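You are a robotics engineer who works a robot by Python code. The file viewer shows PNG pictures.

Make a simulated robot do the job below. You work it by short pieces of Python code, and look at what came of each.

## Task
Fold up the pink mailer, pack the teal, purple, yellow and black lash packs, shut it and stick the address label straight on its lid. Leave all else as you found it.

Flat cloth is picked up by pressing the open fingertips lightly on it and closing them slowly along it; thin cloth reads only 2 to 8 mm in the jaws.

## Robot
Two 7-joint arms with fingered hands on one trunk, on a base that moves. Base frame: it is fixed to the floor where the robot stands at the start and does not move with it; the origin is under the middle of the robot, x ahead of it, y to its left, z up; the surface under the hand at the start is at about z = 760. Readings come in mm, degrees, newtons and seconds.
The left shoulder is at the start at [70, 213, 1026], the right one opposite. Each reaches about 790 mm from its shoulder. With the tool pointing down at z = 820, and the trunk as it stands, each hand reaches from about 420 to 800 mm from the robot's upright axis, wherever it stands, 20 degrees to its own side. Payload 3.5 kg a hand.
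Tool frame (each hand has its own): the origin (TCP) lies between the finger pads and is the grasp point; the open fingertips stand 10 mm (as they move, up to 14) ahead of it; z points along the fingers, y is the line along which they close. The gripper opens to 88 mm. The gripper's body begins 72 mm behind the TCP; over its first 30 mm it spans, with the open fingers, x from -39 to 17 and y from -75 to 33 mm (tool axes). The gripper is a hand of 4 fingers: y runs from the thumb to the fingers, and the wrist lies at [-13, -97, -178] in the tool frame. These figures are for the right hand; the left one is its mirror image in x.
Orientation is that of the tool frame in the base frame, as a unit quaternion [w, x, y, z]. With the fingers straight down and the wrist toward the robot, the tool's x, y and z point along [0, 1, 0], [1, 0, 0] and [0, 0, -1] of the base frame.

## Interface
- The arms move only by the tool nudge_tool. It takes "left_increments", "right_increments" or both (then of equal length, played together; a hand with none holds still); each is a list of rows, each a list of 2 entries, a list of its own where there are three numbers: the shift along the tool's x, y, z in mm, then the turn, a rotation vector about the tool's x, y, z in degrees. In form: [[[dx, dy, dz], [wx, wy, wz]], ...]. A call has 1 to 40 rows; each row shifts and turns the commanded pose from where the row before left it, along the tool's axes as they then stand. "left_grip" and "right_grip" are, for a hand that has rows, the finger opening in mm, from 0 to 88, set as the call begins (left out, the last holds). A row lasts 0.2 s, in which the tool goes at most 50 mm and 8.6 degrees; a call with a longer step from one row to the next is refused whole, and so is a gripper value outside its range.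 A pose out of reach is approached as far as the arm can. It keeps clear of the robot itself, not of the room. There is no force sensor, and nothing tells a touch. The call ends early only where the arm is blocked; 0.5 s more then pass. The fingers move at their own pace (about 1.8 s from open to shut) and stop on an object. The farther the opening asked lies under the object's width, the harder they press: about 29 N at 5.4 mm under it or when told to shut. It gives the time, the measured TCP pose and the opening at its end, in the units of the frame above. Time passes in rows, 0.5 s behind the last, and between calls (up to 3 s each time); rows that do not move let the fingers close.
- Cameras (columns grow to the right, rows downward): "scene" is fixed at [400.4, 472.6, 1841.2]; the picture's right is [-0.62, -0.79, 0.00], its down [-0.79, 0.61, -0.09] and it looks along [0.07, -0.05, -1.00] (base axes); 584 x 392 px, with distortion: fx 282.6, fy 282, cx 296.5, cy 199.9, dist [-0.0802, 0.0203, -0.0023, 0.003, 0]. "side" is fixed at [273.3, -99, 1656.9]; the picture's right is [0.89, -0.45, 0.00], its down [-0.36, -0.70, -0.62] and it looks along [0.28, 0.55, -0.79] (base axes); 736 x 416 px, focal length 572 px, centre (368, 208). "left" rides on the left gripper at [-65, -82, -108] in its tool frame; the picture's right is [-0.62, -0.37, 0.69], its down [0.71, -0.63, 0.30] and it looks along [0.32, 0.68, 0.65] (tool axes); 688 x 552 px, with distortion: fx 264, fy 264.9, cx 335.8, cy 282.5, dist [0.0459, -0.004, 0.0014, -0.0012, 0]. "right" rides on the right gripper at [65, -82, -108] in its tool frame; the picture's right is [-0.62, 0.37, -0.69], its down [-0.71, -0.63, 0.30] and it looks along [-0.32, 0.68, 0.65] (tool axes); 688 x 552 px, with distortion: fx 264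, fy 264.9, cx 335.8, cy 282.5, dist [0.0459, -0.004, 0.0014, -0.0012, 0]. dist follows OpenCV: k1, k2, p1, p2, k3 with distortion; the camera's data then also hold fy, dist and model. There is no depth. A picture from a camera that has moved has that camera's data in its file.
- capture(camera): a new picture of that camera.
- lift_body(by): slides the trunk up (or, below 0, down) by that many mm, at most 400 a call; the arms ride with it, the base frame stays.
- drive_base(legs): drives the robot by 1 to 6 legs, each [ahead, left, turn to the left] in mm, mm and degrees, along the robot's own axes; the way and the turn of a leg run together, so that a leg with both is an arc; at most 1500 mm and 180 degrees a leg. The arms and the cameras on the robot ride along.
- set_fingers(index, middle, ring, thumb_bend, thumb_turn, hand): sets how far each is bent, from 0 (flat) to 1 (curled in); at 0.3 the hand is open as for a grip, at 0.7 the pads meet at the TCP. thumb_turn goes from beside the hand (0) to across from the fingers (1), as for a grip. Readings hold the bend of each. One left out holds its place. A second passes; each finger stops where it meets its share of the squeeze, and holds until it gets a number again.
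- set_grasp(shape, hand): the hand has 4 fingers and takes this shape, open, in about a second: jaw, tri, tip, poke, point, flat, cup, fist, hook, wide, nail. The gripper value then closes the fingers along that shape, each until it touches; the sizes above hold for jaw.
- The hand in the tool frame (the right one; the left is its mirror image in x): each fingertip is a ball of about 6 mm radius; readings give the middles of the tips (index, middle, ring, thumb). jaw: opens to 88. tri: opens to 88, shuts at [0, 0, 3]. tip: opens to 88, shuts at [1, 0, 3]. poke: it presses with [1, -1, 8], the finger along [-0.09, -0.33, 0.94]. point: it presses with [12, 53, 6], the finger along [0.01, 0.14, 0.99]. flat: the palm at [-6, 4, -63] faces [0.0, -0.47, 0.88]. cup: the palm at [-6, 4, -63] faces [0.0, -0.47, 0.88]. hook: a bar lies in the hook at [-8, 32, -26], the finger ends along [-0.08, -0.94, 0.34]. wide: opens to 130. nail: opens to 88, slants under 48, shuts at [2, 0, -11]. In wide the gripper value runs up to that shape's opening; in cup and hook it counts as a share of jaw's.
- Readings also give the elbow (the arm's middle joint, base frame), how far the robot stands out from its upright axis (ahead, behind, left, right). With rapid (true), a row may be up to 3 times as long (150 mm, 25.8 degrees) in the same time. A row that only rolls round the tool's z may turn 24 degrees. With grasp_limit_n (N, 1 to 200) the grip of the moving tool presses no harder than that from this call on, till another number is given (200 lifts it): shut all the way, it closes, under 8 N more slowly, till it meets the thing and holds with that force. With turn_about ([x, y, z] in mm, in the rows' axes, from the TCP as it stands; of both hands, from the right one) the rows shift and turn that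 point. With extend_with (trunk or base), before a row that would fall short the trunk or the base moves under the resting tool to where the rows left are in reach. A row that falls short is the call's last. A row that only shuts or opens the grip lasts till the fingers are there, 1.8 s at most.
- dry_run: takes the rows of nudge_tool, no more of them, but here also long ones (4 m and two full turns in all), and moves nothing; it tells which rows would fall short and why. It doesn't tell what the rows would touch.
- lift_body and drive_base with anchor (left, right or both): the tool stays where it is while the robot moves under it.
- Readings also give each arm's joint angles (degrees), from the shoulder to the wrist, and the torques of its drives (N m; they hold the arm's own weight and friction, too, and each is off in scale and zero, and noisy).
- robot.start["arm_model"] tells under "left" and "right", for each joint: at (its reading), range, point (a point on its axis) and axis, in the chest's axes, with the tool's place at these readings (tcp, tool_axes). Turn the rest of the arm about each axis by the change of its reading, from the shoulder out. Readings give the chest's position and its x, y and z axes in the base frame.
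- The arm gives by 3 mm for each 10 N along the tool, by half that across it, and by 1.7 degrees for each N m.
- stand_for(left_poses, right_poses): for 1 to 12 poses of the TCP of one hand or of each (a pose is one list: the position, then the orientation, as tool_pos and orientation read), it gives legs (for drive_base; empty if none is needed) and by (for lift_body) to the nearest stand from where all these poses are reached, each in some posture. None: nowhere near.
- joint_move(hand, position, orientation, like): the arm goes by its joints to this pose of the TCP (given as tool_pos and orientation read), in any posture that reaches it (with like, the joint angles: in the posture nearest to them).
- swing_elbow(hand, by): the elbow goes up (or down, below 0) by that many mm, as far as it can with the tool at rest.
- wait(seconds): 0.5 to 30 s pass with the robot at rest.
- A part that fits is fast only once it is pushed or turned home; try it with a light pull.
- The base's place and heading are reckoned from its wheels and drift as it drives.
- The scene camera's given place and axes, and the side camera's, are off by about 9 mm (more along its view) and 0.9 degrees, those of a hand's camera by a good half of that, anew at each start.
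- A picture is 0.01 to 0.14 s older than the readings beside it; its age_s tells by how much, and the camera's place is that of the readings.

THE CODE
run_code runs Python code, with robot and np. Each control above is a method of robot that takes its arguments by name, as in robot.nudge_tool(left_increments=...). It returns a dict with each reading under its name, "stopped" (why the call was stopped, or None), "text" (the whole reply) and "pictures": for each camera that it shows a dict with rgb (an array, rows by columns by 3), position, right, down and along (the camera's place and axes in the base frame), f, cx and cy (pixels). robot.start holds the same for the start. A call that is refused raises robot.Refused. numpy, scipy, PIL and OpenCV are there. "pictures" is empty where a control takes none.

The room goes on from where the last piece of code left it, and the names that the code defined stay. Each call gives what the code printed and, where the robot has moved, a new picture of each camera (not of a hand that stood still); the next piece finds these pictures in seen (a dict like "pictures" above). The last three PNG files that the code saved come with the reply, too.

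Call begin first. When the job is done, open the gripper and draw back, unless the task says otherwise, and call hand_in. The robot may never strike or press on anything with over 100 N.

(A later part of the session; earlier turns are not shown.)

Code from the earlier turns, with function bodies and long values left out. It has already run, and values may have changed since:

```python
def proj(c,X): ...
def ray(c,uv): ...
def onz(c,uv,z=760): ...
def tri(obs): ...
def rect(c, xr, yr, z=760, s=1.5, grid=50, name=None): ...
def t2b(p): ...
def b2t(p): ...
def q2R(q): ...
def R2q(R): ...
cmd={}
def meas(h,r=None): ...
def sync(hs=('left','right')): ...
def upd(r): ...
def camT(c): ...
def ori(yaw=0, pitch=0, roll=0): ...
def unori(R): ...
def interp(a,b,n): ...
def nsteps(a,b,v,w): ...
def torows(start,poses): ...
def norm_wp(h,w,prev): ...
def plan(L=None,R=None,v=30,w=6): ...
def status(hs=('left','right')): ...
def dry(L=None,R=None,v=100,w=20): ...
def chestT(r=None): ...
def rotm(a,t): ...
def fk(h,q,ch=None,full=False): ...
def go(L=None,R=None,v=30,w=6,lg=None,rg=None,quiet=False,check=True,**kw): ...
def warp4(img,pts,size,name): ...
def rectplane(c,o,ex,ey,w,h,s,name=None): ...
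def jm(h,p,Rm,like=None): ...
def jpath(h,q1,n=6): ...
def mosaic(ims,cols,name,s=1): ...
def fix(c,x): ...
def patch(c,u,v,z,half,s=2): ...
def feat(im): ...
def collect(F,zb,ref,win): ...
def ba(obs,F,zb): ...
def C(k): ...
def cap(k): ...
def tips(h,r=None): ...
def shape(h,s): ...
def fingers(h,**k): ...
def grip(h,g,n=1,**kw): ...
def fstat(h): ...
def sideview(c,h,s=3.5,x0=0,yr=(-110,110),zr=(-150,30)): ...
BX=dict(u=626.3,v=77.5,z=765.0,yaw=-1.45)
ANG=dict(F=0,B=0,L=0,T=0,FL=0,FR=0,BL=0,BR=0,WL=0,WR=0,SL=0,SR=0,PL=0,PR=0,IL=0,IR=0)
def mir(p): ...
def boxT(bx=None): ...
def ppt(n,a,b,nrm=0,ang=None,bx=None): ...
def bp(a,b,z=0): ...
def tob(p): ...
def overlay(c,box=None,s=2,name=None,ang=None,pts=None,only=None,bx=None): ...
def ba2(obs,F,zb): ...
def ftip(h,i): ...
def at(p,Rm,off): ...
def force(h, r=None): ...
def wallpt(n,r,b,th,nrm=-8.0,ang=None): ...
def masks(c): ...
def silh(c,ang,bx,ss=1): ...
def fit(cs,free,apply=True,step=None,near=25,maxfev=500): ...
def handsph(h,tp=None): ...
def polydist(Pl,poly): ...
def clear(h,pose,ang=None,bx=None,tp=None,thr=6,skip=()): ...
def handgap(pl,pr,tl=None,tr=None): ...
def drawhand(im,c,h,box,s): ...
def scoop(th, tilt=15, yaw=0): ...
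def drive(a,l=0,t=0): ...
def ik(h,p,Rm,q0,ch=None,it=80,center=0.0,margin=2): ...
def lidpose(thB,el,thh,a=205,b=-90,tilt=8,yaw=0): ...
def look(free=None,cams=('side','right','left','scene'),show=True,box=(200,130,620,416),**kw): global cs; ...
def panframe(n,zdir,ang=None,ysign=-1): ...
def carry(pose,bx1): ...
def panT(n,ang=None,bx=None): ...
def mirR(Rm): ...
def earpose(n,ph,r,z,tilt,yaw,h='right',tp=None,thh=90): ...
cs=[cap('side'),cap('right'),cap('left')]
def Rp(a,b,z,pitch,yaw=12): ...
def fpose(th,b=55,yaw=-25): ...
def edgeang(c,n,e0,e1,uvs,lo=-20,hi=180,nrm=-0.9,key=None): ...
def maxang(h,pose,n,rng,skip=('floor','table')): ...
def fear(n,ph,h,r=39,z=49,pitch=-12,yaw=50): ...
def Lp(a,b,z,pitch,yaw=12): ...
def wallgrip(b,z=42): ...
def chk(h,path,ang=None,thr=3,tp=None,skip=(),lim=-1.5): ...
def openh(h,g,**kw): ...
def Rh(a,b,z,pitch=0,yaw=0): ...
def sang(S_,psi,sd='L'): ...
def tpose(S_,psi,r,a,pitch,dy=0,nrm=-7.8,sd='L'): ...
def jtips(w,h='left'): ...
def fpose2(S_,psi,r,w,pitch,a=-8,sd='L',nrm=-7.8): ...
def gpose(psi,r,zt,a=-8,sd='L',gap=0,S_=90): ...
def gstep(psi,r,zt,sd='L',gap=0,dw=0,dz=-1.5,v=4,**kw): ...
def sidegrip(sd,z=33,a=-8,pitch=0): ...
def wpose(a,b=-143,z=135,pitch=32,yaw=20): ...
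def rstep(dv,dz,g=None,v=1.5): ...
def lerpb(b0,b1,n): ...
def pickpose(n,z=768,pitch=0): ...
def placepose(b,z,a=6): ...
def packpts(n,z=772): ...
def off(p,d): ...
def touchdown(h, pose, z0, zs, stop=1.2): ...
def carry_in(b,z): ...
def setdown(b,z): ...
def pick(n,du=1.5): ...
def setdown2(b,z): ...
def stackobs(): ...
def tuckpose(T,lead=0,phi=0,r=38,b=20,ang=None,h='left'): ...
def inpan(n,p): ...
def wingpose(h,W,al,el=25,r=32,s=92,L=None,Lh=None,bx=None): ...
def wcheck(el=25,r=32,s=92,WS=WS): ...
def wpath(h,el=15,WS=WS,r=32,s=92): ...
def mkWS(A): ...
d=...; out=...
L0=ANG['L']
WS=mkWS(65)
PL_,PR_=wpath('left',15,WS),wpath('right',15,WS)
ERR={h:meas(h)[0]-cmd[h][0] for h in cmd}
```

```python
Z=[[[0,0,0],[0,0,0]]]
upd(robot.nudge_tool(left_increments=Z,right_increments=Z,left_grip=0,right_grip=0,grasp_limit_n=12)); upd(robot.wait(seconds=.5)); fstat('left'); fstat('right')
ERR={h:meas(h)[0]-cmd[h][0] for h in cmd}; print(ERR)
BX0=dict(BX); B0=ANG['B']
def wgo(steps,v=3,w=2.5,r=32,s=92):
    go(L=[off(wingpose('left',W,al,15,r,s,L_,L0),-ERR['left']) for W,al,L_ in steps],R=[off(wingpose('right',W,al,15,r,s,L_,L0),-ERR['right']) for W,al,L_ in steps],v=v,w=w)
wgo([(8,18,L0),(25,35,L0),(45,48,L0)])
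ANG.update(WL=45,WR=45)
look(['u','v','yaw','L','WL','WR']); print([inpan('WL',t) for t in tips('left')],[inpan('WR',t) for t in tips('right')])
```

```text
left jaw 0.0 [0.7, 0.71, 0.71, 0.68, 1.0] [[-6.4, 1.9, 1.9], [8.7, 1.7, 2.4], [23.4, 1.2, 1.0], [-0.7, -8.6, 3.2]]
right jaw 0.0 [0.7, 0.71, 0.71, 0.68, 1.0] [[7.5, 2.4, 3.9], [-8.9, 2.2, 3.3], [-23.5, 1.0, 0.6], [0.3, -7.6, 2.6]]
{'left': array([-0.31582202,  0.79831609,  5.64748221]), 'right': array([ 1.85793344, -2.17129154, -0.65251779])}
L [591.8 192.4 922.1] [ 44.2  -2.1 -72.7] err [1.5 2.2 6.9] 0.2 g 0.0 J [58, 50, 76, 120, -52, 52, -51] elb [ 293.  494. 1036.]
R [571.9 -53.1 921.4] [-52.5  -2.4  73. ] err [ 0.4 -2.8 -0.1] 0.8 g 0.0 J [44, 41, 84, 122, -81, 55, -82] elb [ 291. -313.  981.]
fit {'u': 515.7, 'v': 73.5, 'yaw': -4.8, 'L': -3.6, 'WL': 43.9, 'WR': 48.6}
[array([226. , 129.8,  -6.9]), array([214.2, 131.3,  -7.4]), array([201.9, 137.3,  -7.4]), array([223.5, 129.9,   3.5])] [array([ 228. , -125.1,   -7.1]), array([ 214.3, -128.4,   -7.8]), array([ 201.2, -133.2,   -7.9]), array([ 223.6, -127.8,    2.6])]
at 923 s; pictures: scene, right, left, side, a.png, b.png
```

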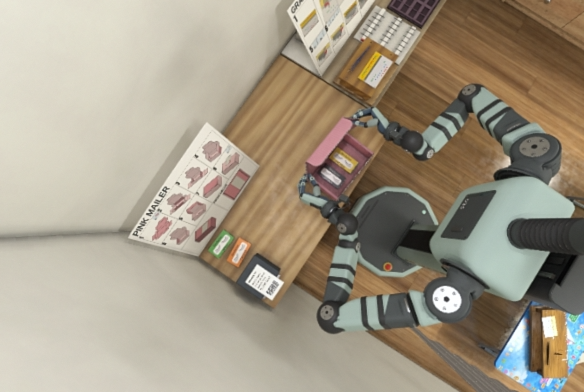

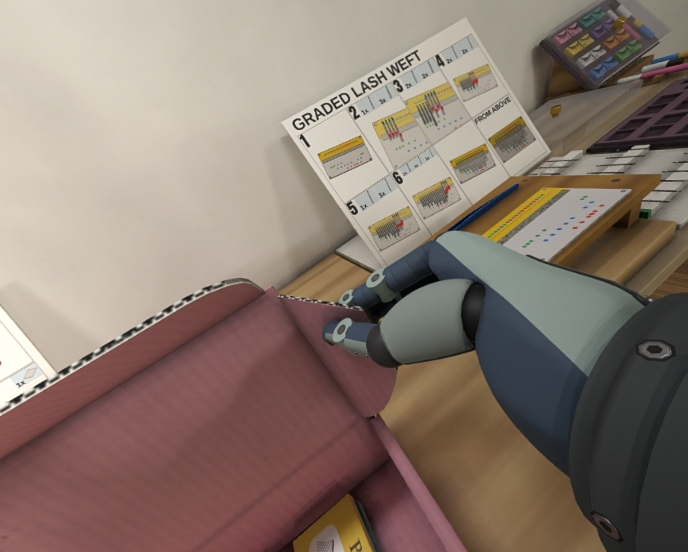

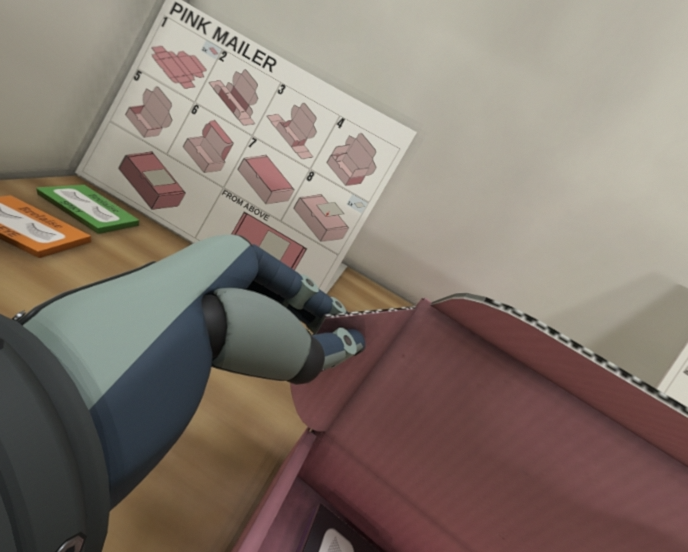

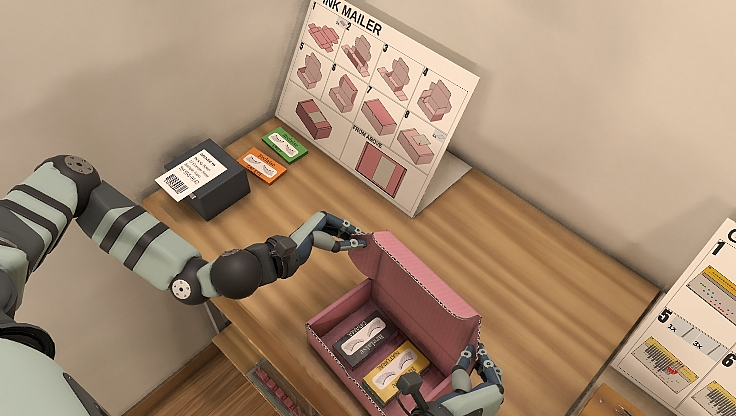

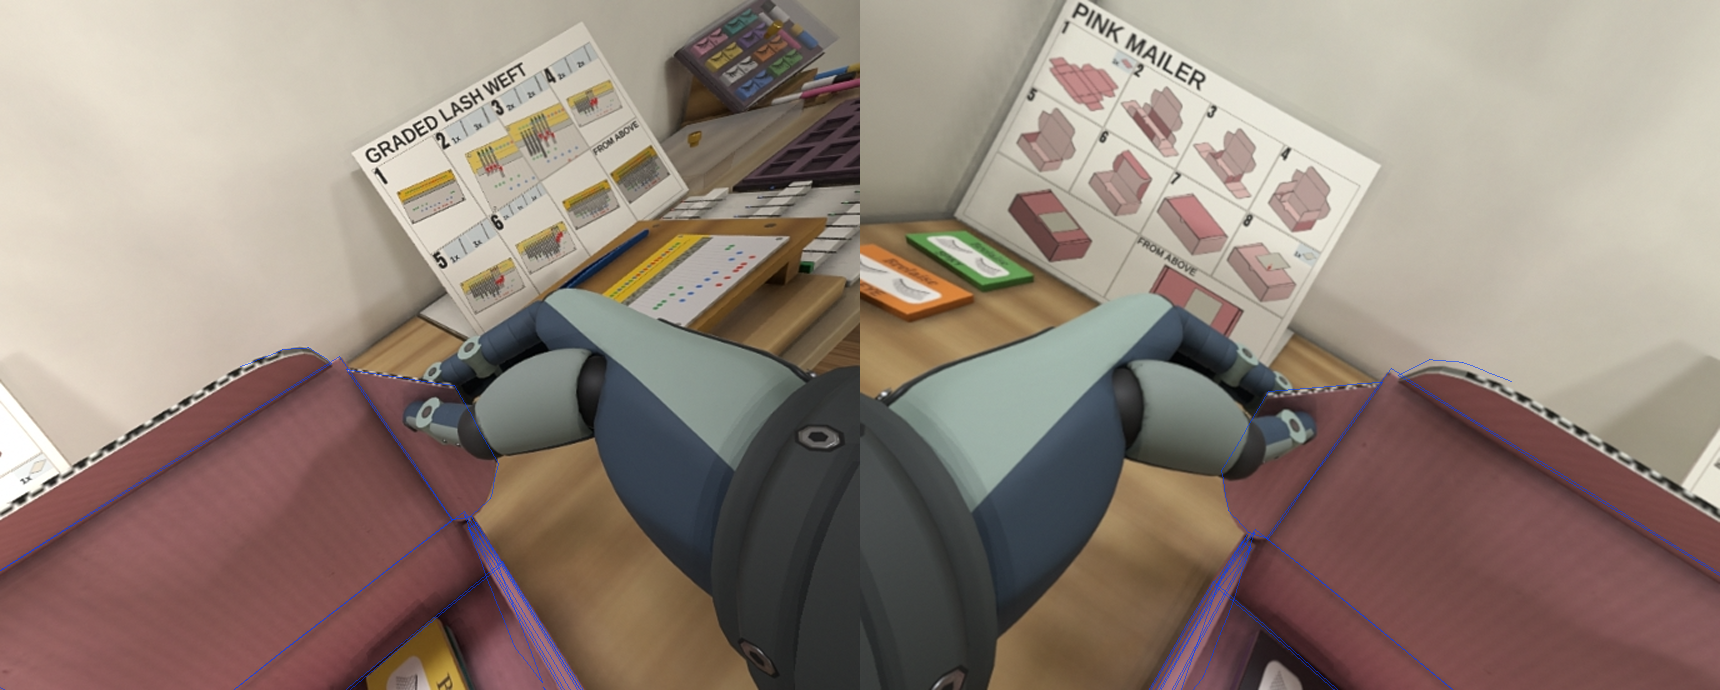

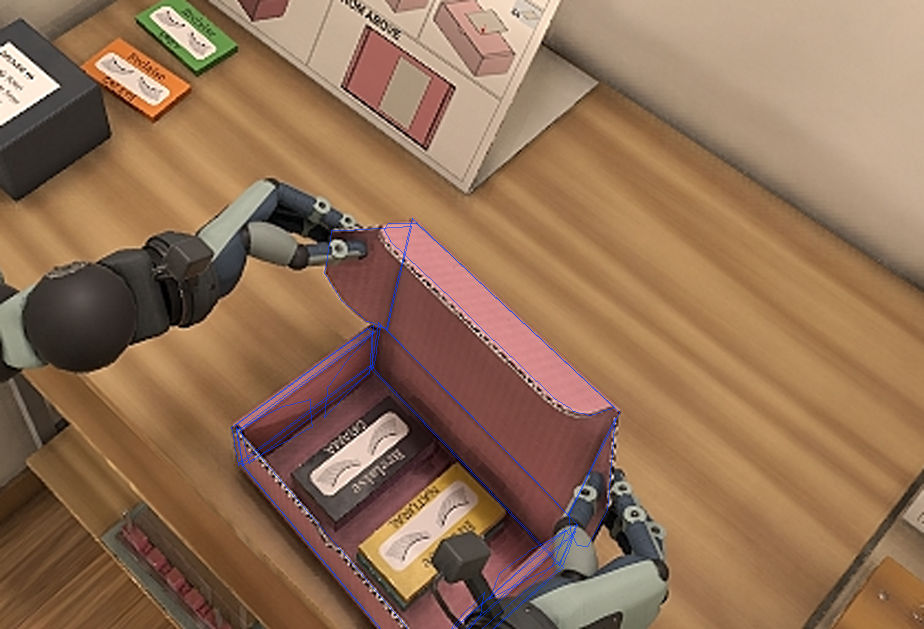

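```python
def wgo(steps,v=3,w=2.5,r=32,s=92,dz=0):
    go(L=[off(wingpose('left',W,al,15,r,s,L_,L0,BX0),-ERR['left']+[0,0,dz]) for W,al,L_ in steps],R=[off(wingpose('right',W,al,15,r,s,L_,L0,BX0),-ERR['right']+[0,0,dz]) for W,al,L_ in steps],v=v,w=w)
ERR={'left':np.array([1,2,6.7]),'right':np.array([0.5,-2.7,0])}
wgo([(65,58,L0+2),(80,64,L0+4),(91,65,L0+6)])
ANG.update(WL=90,WR=90,L=5)
look(['u','v','yaw','L','WL','WR']); print([inpan('WL',t) for t in tips('left')],[inpan('WR',t) for t in tips('right')])
```

```text
L [567.5 173.4 919. ] [ 61.7  -1.5 -72.4] err [-0.5  6.9  7.7] 0.6 g 0.0 J [17, 16, 119, 118, -83, 41, -117] elb [218. 340. 880.]
R [555.5 -32.4 919.3] [-70.5  -1.7  72.5] err [ 0.4 -7.9  1.3] 1.7 g 0.0 J [6, 1, 130, 117, -81, 28, -129] elb [ 172. -123.  864.]
fit {'u': 518.1, 'v': 73.3, 'yaw': -4.5, 'L': 3.7, 'WL': 88.0, 'WR': 87.8}
[array([226.6, 127.2,  -7.1]), array([211.7, 131.1,  -8.2]), array([199.8, 139.4,  -9.3]), array([222.7, 133.5,   2.5])] [array([ 224.1, -122.7,   -7.5]), array([ 213.1, -125.3,   -8.7]), array([ 200.4, -133.2,   -8.3]), array([ 223. , -129.2,    2.5])]
at 926 s; pictures: scene, right, left, side, a.png, b.png
```

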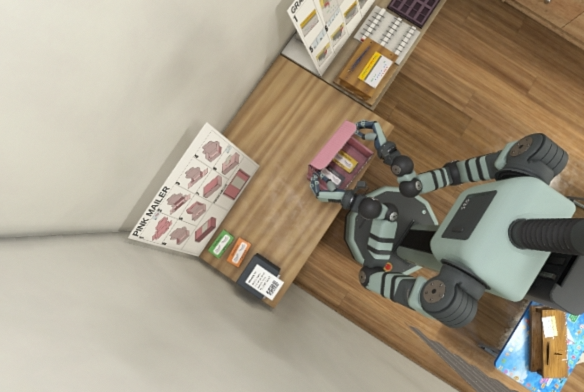

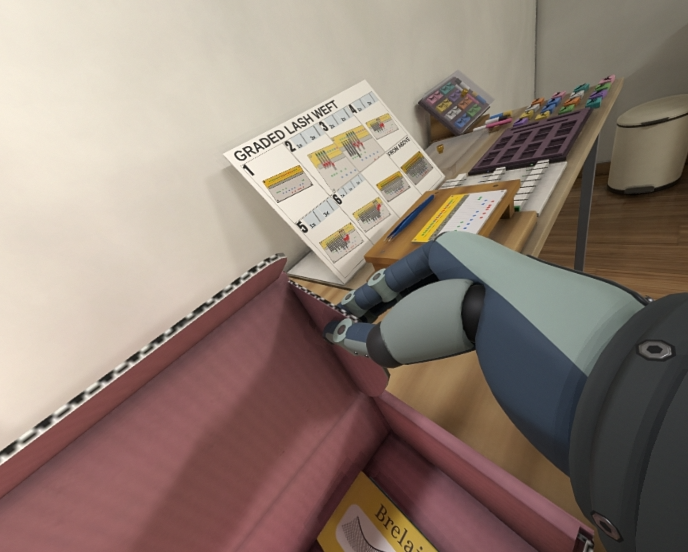

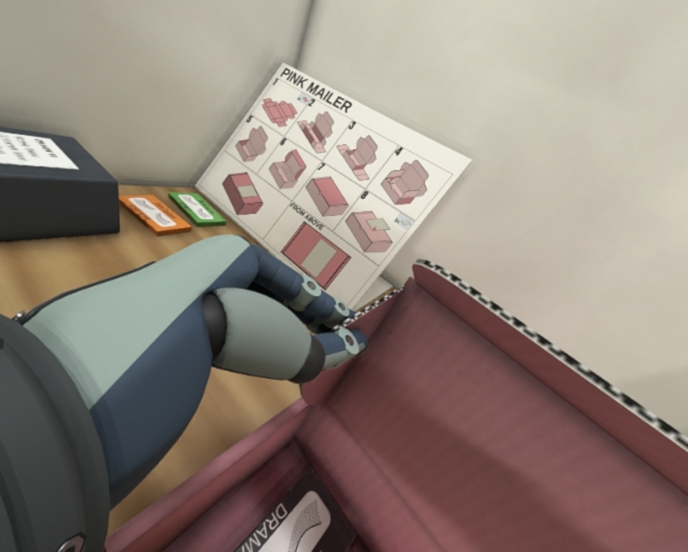

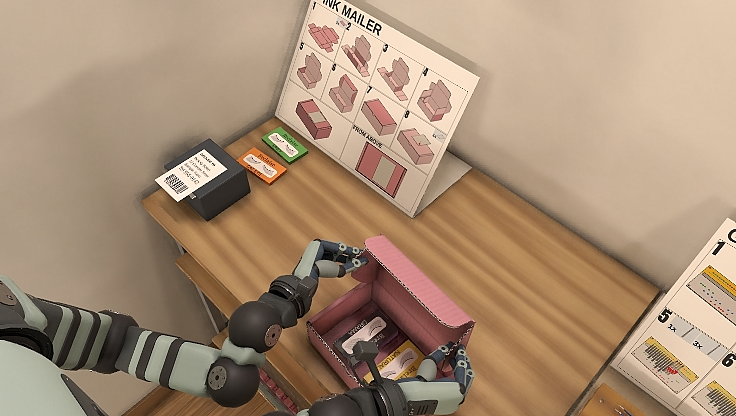

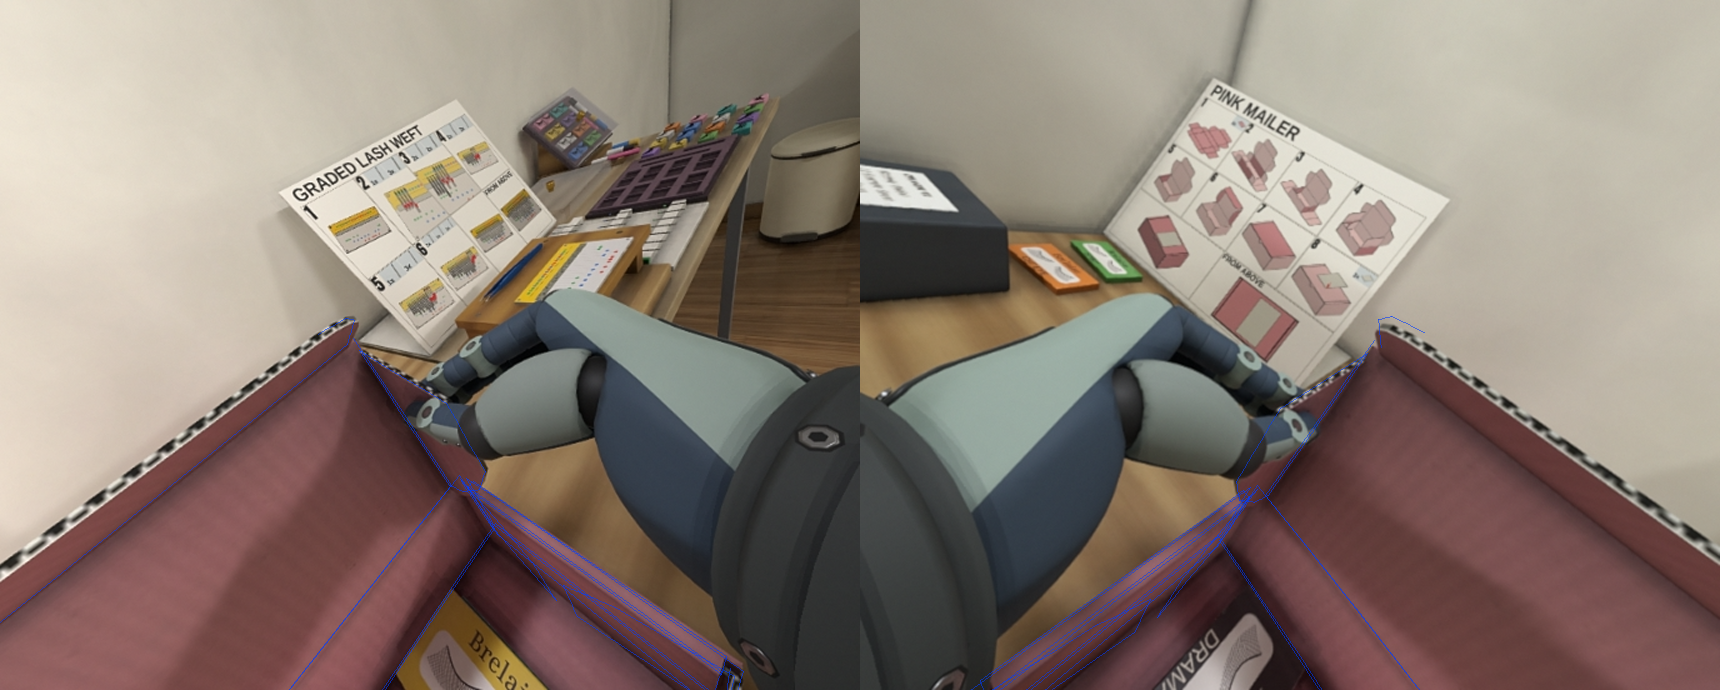

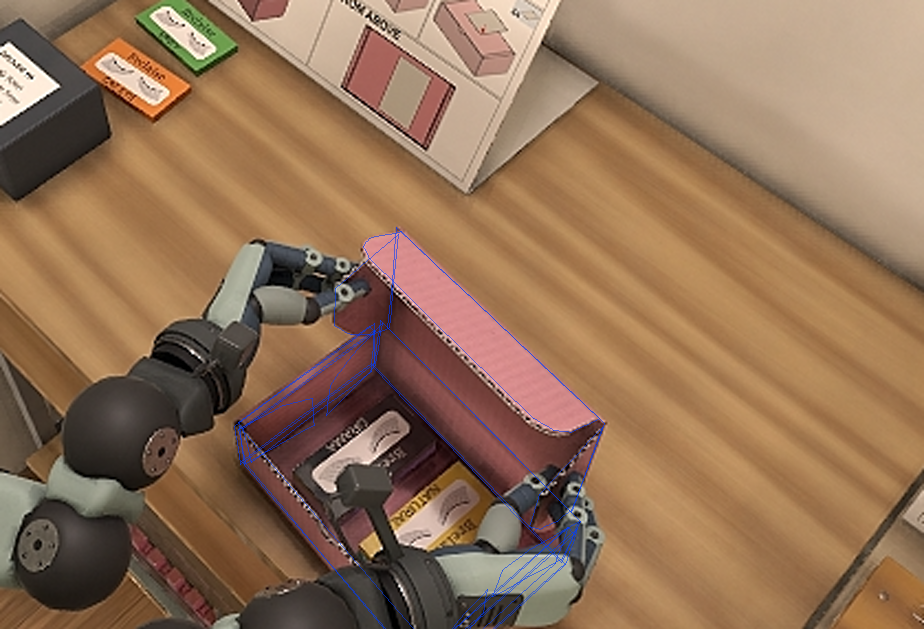

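```python
print(force('left'),force('right'))
def wdry(steps,r=32,s=92):
    out=plan([off(wingpose('left',W,al,15,r,s,L_,L0,BX0),-ERR['left']) for W,al,L_ in steps],[off(wingpose('right',W,al,15,r,s,L_,L0,BX0),-ERR['right']) for W,al,L_ in steps],10,5)
    d=robot.dry_run(left_increments=torows(cmd['left'],out['left']),right_increments=torows(cmd['right'],out['right'])); print(len(out['left']),[l[:400] for l in d['text'].split('\n') if 'fingertips' not in l])
wdry([(95,65,15),(95,65,25),(95,65,35),(95,65,45),(95,65,58)])
```

```text
[ 6.76 -3.32 -1.39  2.39  1.61  0.89 -0.38] [ 4.42 -6.01 -3.11  3.57  2.48  1.33 -0.15]
10 ['every row is in reach']
at 926 s; pictures: scene, side
```

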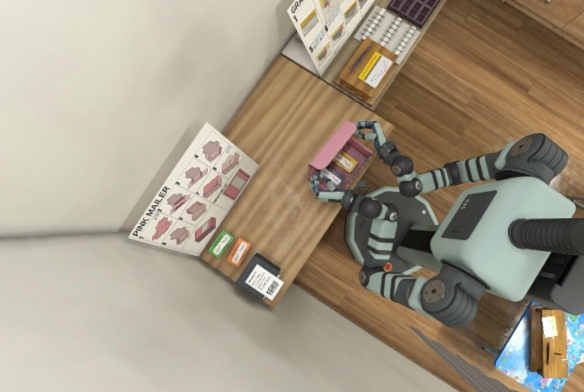

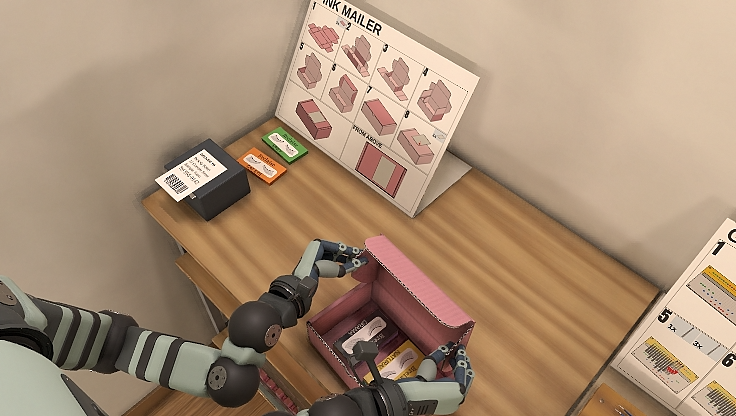

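```python
wgo([(94,65,15),(94,65,24),(94,65,30)],dz=-1)
ANG.update(L=26)
look(['u','v','yaw','B','L','WL','WR']); print([inpan('WL',t) for t in tips('left')],[inpan('WR',t) for t in tips('right')])
```

```text
L [536.9 173.  901.4] [ 61.9  -1.2 -72.9] err [-1.5  6.3 10. ] 1.0 g 0.0 J [4, 13, 126, 121, -75, 32, -119] elb [160. 329. 867.]
R [523.7 -27.2 901.4] [-70.6  -1.5  73.3] err [-2.1 -6.3  3.3] 1.9 g 0.9 J [-4, -1, 132, 119, -75, 20, -128] elb [ 121. -113.  861.]
fit {'u': 516.5, 'v': 73.1, 'yaw': -5.3, 'B': 82.7, 'L': 24.8, 'WL': 91.1, 'WR': 88.1}
[array([220.1, 130.7,  -6.4]), array([211.1, 136.2,  -8. ]), array([202.5, 148. ,  -9.5]), array([220.4, 137.5,   3.4])] [array([ 219.3, -123.5,   -4.3]), array([ 209.3, -131.3,   -5.2]), array([ 200. , -141.7,   -4.1]), array([ 219.8, -130.9,    5.5])]
at 929 s; pictures: scene, right, left, side, a.png, b.png
```

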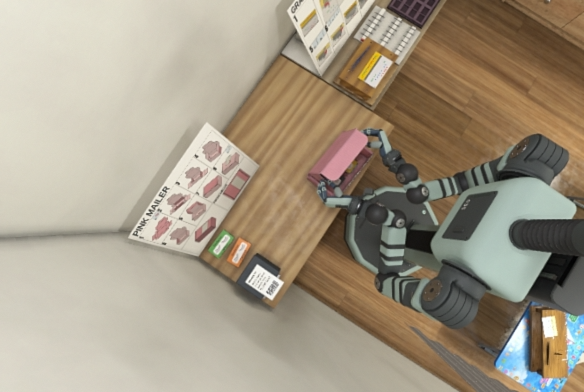

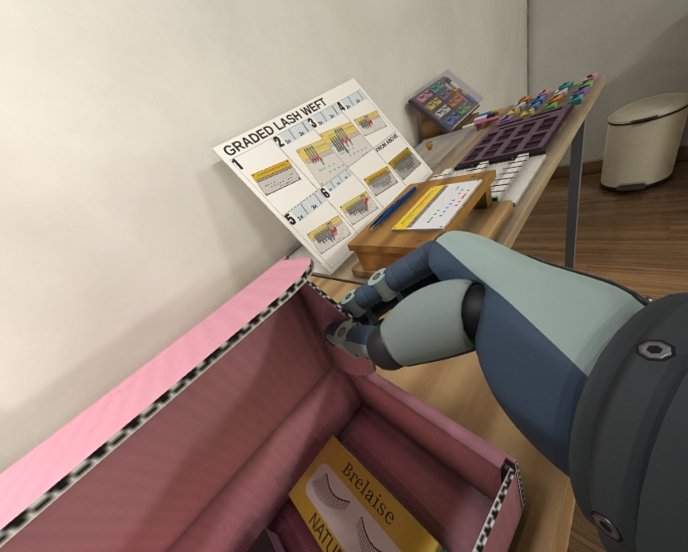

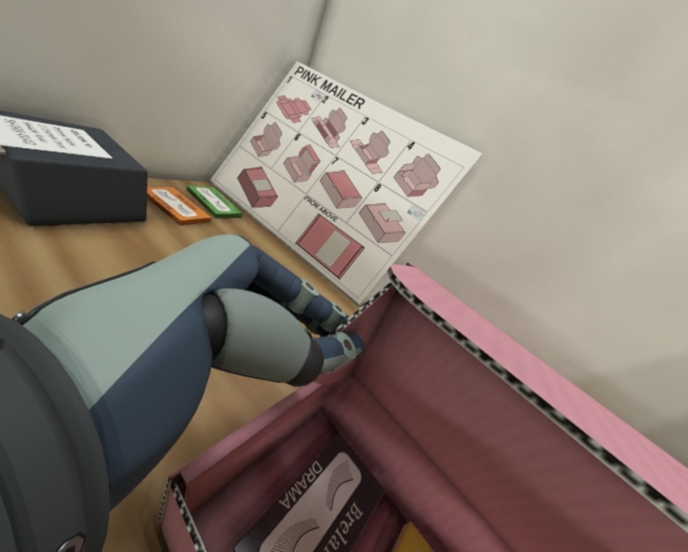

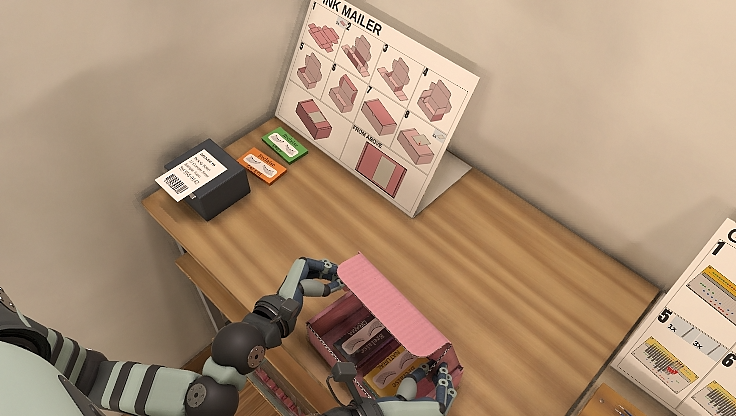

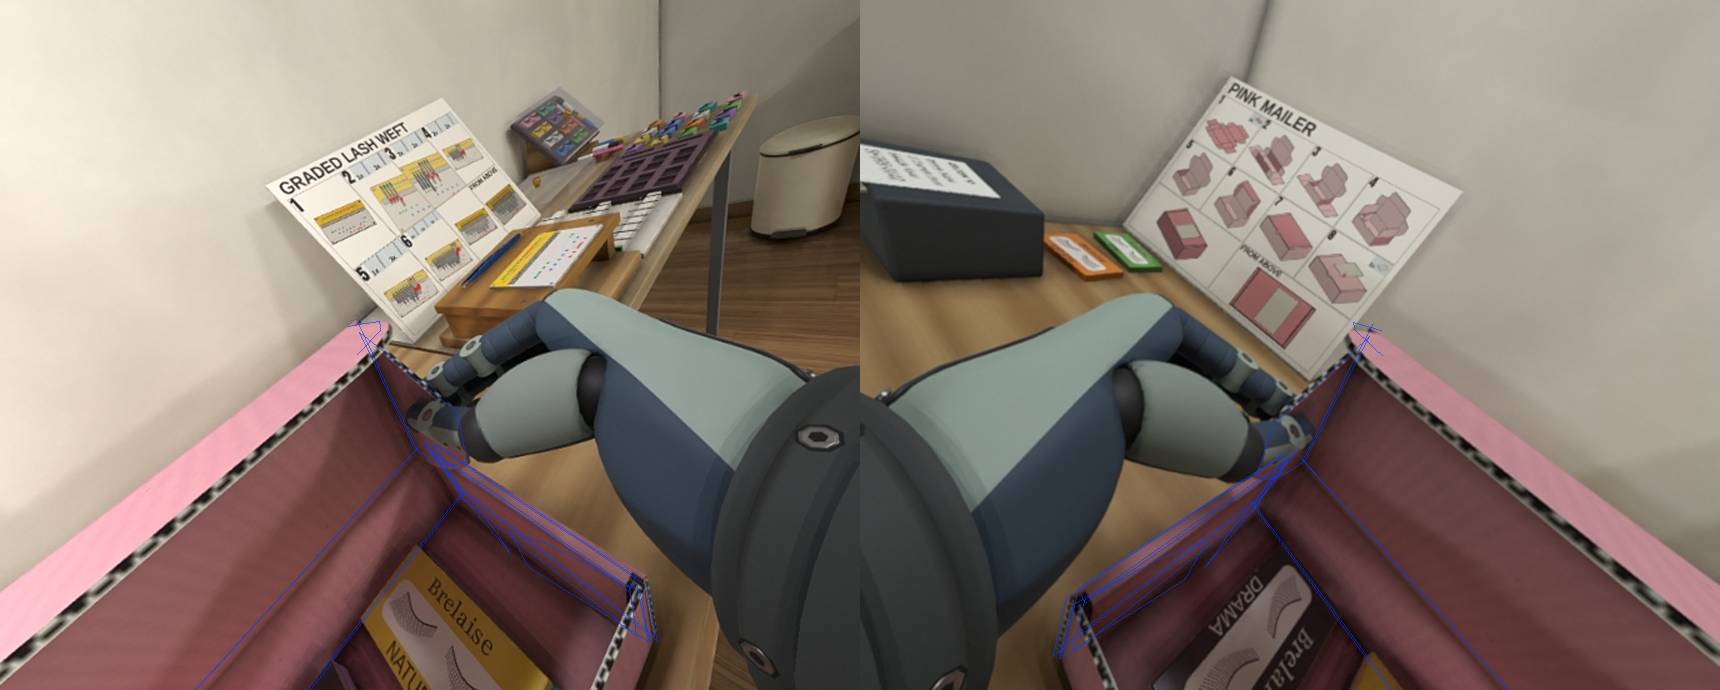

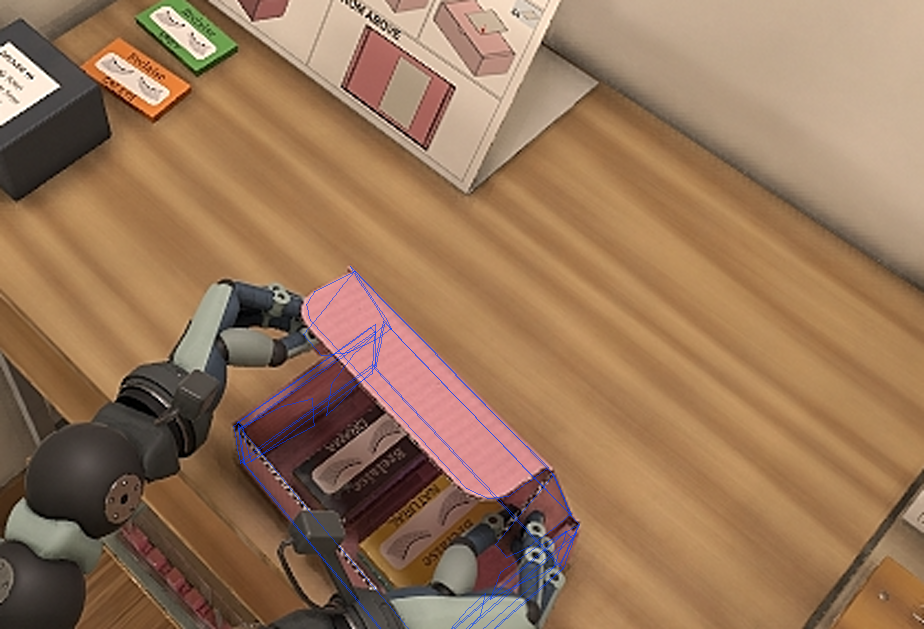

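```python
fstat('left'); fstat('right')
fingers('left',ring=0.35); fingers('right',ring=0.35); upd(robot.wait(seconds=.5))
fstat('left'); fstat('right'); status()
look(['u','v','yaw','L','WL','WR'],show=False); print([inpan('WL',t) for t in tips('left')],[inpan('WR',t) for t in tips('right')])
mosaic([overlay(cs[1],(230,220,530,520),2.6,only=[]),overlay(cs[2],(160,220,460,520),2.6,only=[])],2,'a.png')
```

```text
left jaw 0.0 [0.68, 0.71, 0.71, 0.67, 1.0] [[-1.5, 2.5, 3.5], [9.2, 3.0, 3.7], [22.9, 1.1, -1.0], [1.0, -9.1, 2.1]]
right jaw 0.9 [0.67, 0.7, 0.71, 0.68, 1.0] [[3.2, 4.8, 3.9], [-9.5, 4.4, 3.0], [-22.8, 1.0, 0.6], [0.3, -6.9, 1.8]]
left fingers 0.0 [0.68, 0.7, 0.53, 0.67, 1.0] [[-3.8, 5.9, 3.7], [9.0, 5.3, 3.2], [23.9, 21.7, 4.9], [-1.0, -6.6, 2.3]]
right fingers 0.0 [0.63, 0.69, 0.51, 0.67, 1.0] [[7.0, 6.7, 5.1], [-11.4, 6.7, 4.5], [-23.4, 22.4, 4.9], [1.0, -6.0, 2.3]]
L [537.2 171.3 901.3] [ 61.7  -1.2 -72.5] err [-1.2  4.5  9.9] 0.6 g 0.0 J [4, 13, 125, 121, -75, 33, -119] elb [160. 329. 867.]
R [525.1 -24.6 900.2] [-70.3  -1.7  72.6] err [-0.7 -3.7  2.1] 1.5 g 0.0 J [-4, -2, 132, 119, -75, 21, -128] elb [ 123. -112.  863.]
fit {'u': 518.7, 'v': 73.5, 'yaw': -4.7, 'L': 24.0, 'WL': 88.0, 'WR': 89.7}
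[array([221. , 130. ,  -4.9]), array([210.7, 137.6,  -5.6]), array([195.2, 138.9, -21.5]), array([221.1, 136.9,   5.9])] [array([ 220.6, -123.4,   -4. ]), array([ 205.6, -133.9,   -6. ]), array([ 193.1, -134.2,  -21.3]), array([ 219. , -133.6,    5.9])]
at 932 s; pictures: scene, side, a.png
```

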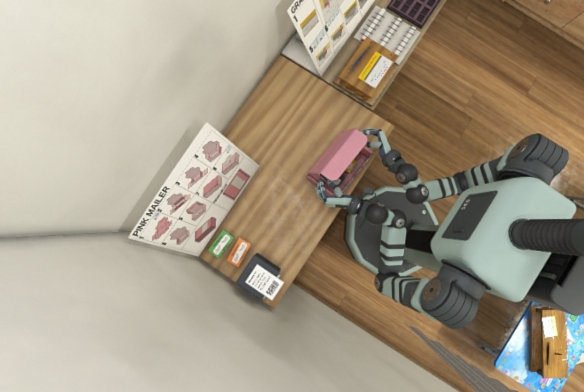

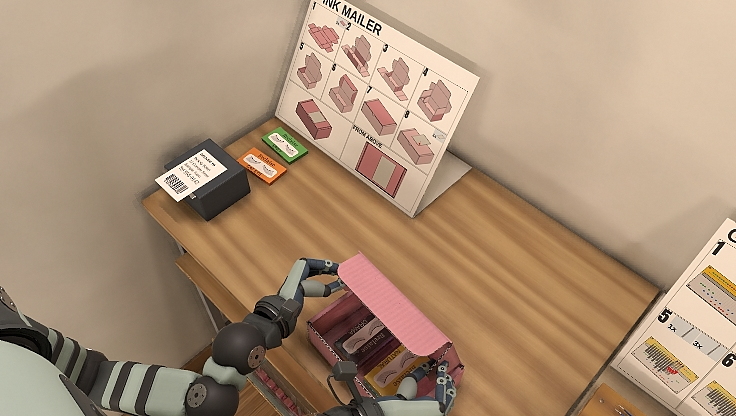

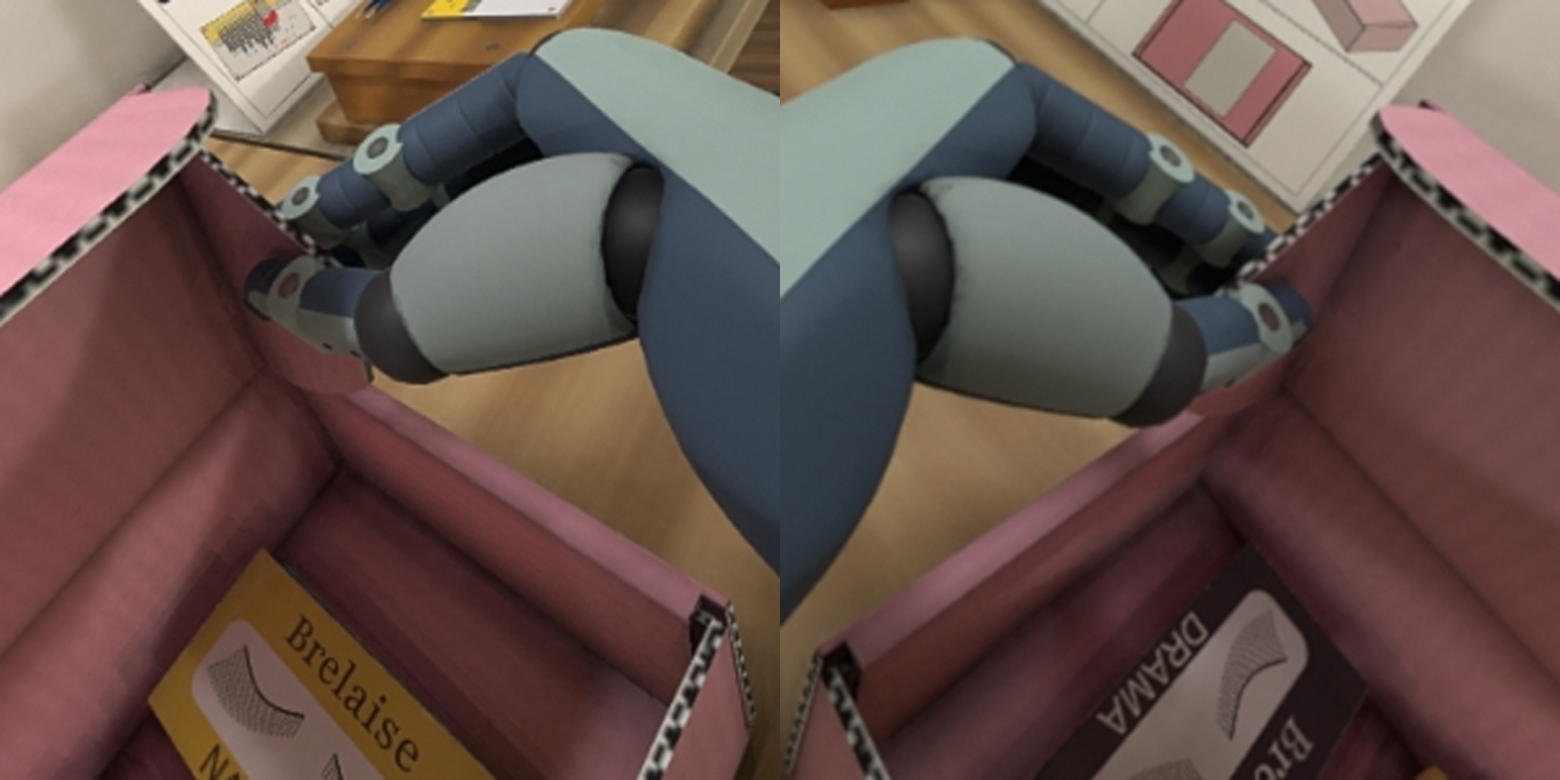

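```python
import inspect
look()
status()
print(BX, ANG, BX0, L0)
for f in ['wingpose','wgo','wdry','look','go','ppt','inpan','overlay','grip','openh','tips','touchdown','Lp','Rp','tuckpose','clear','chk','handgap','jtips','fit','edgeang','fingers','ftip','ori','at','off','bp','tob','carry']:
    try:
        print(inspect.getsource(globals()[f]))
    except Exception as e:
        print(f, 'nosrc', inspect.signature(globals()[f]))
```

```text
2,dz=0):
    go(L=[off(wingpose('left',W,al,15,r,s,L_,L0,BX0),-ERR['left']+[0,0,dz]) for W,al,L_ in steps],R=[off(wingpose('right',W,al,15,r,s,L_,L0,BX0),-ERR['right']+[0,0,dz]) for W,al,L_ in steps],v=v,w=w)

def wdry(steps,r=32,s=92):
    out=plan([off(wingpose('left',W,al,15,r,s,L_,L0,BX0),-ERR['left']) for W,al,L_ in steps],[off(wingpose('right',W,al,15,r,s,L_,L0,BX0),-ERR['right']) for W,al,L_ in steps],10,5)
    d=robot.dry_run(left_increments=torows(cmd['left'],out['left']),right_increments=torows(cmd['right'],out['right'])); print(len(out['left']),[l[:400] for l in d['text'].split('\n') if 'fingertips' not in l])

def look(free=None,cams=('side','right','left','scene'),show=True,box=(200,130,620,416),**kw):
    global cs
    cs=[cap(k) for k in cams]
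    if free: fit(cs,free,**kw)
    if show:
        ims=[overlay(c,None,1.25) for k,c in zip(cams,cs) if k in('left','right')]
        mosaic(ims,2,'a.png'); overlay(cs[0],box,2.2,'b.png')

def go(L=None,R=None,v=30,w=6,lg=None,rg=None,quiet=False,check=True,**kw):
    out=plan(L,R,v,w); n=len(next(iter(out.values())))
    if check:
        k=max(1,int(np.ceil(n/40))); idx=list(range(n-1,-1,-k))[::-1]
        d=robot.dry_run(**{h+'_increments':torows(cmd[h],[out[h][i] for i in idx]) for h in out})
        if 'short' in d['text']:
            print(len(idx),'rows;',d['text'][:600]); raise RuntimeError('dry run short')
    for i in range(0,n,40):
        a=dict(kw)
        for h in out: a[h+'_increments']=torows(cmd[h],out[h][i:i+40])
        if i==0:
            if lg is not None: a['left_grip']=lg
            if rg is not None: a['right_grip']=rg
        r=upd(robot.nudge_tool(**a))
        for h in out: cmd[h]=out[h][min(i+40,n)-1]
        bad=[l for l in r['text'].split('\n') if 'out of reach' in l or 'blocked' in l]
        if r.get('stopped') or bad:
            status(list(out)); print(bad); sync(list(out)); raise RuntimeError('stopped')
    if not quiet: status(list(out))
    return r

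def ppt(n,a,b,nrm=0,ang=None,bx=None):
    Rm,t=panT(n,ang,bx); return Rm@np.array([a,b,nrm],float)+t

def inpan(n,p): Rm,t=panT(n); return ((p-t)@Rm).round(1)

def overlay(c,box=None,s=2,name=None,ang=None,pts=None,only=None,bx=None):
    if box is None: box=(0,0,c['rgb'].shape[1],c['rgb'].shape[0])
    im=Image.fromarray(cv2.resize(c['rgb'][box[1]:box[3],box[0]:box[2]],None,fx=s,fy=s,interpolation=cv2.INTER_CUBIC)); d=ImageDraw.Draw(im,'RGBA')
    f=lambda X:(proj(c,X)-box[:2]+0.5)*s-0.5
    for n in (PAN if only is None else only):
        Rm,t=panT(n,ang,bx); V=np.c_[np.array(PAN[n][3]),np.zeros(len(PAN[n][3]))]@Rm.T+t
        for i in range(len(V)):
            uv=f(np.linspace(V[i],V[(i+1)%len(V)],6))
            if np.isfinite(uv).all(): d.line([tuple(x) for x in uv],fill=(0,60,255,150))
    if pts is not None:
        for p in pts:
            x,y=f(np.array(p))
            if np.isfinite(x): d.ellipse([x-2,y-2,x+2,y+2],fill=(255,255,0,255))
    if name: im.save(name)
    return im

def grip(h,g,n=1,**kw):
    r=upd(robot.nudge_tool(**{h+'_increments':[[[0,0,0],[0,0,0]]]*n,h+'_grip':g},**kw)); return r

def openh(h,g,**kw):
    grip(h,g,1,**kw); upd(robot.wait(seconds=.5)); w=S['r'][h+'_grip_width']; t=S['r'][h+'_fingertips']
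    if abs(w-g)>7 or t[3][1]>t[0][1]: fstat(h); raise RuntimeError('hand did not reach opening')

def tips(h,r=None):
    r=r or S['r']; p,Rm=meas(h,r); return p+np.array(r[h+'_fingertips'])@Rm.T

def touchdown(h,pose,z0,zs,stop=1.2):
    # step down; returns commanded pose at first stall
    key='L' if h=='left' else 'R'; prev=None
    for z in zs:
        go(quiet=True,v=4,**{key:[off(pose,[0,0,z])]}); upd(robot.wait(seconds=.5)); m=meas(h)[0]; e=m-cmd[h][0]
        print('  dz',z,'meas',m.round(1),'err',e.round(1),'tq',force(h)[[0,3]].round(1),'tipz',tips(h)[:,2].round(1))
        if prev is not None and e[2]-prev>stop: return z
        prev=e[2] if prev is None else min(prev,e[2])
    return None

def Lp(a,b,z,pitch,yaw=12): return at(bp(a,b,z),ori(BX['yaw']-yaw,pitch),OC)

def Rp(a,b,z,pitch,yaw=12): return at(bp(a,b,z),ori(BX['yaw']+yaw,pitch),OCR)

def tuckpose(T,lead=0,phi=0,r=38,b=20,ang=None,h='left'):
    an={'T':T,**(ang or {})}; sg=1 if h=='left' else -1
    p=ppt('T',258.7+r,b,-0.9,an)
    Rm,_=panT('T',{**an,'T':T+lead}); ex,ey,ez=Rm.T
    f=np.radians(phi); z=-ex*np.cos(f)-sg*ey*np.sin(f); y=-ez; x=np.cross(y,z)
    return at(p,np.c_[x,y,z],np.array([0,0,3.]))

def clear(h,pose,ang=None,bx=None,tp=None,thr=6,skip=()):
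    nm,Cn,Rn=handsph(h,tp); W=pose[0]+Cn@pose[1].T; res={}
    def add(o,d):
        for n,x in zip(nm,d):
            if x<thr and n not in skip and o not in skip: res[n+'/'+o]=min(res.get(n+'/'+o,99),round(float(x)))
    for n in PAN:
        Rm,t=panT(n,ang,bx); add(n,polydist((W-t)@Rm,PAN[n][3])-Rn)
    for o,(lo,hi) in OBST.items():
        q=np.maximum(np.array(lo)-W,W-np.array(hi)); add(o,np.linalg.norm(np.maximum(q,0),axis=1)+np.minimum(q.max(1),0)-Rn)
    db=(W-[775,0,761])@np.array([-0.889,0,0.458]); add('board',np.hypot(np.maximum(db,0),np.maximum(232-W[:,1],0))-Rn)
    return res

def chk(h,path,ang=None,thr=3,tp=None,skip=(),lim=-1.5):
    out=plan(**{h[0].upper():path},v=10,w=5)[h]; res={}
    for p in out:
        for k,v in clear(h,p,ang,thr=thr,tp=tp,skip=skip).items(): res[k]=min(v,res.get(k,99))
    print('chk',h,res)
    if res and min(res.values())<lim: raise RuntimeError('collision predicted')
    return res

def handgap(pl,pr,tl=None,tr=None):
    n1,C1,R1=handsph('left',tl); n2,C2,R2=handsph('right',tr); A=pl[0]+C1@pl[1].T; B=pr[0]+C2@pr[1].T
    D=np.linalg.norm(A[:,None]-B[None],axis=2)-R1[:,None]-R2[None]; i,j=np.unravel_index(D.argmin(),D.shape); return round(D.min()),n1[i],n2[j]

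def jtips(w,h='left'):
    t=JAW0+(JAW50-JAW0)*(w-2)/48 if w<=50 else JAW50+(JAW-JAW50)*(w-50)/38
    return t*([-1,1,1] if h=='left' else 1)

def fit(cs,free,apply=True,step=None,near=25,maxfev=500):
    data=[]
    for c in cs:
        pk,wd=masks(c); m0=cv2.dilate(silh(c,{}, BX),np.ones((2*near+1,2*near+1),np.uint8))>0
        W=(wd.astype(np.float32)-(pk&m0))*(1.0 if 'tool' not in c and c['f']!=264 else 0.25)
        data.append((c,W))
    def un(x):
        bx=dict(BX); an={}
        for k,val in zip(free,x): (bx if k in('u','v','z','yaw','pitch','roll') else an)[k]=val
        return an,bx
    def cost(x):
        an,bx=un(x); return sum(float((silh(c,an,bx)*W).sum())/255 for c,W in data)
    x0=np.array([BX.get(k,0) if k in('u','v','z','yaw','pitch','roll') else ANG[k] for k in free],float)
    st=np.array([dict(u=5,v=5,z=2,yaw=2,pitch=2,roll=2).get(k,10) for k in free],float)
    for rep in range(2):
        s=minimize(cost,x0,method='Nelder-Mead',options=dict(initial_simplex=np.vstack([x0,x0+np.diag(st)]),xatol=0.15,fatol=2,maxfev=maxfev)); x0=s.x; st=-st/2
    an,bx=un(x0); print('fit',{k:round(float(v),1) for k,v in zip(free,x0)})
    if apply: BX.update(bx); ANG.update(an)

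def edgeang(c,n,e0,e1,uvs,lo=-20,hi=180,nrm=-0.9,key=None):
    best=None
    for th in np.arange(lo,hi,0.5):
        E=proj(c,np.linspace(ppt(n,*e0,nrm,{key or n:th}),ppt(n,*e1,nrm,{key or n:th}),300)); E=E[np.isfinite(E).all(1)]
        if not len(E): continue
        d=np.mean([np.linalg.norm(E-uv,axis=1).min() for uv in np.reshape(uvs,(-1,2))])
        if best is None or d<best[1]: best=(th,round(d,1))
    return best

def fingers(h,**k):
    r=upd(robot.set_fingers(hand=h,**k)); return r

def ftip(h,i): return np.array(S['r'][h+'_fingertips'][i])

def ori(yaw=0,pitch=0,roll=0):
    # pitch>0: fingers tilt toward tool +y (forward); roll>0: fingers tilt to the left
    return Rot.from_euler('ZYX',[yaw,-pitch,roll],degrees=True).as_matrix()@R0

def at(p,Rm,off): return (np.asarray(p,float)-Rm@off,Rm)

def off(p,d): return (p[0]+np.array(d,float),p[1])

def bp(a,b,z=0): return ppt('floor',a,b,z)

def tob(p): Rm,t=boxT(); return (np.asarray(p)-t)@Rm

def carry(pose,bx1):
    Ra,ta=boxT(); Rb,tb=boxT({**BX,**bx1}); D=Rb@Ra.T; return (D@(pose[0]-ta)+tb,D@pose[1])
at 932 s; pictures: a.png, b.png
```

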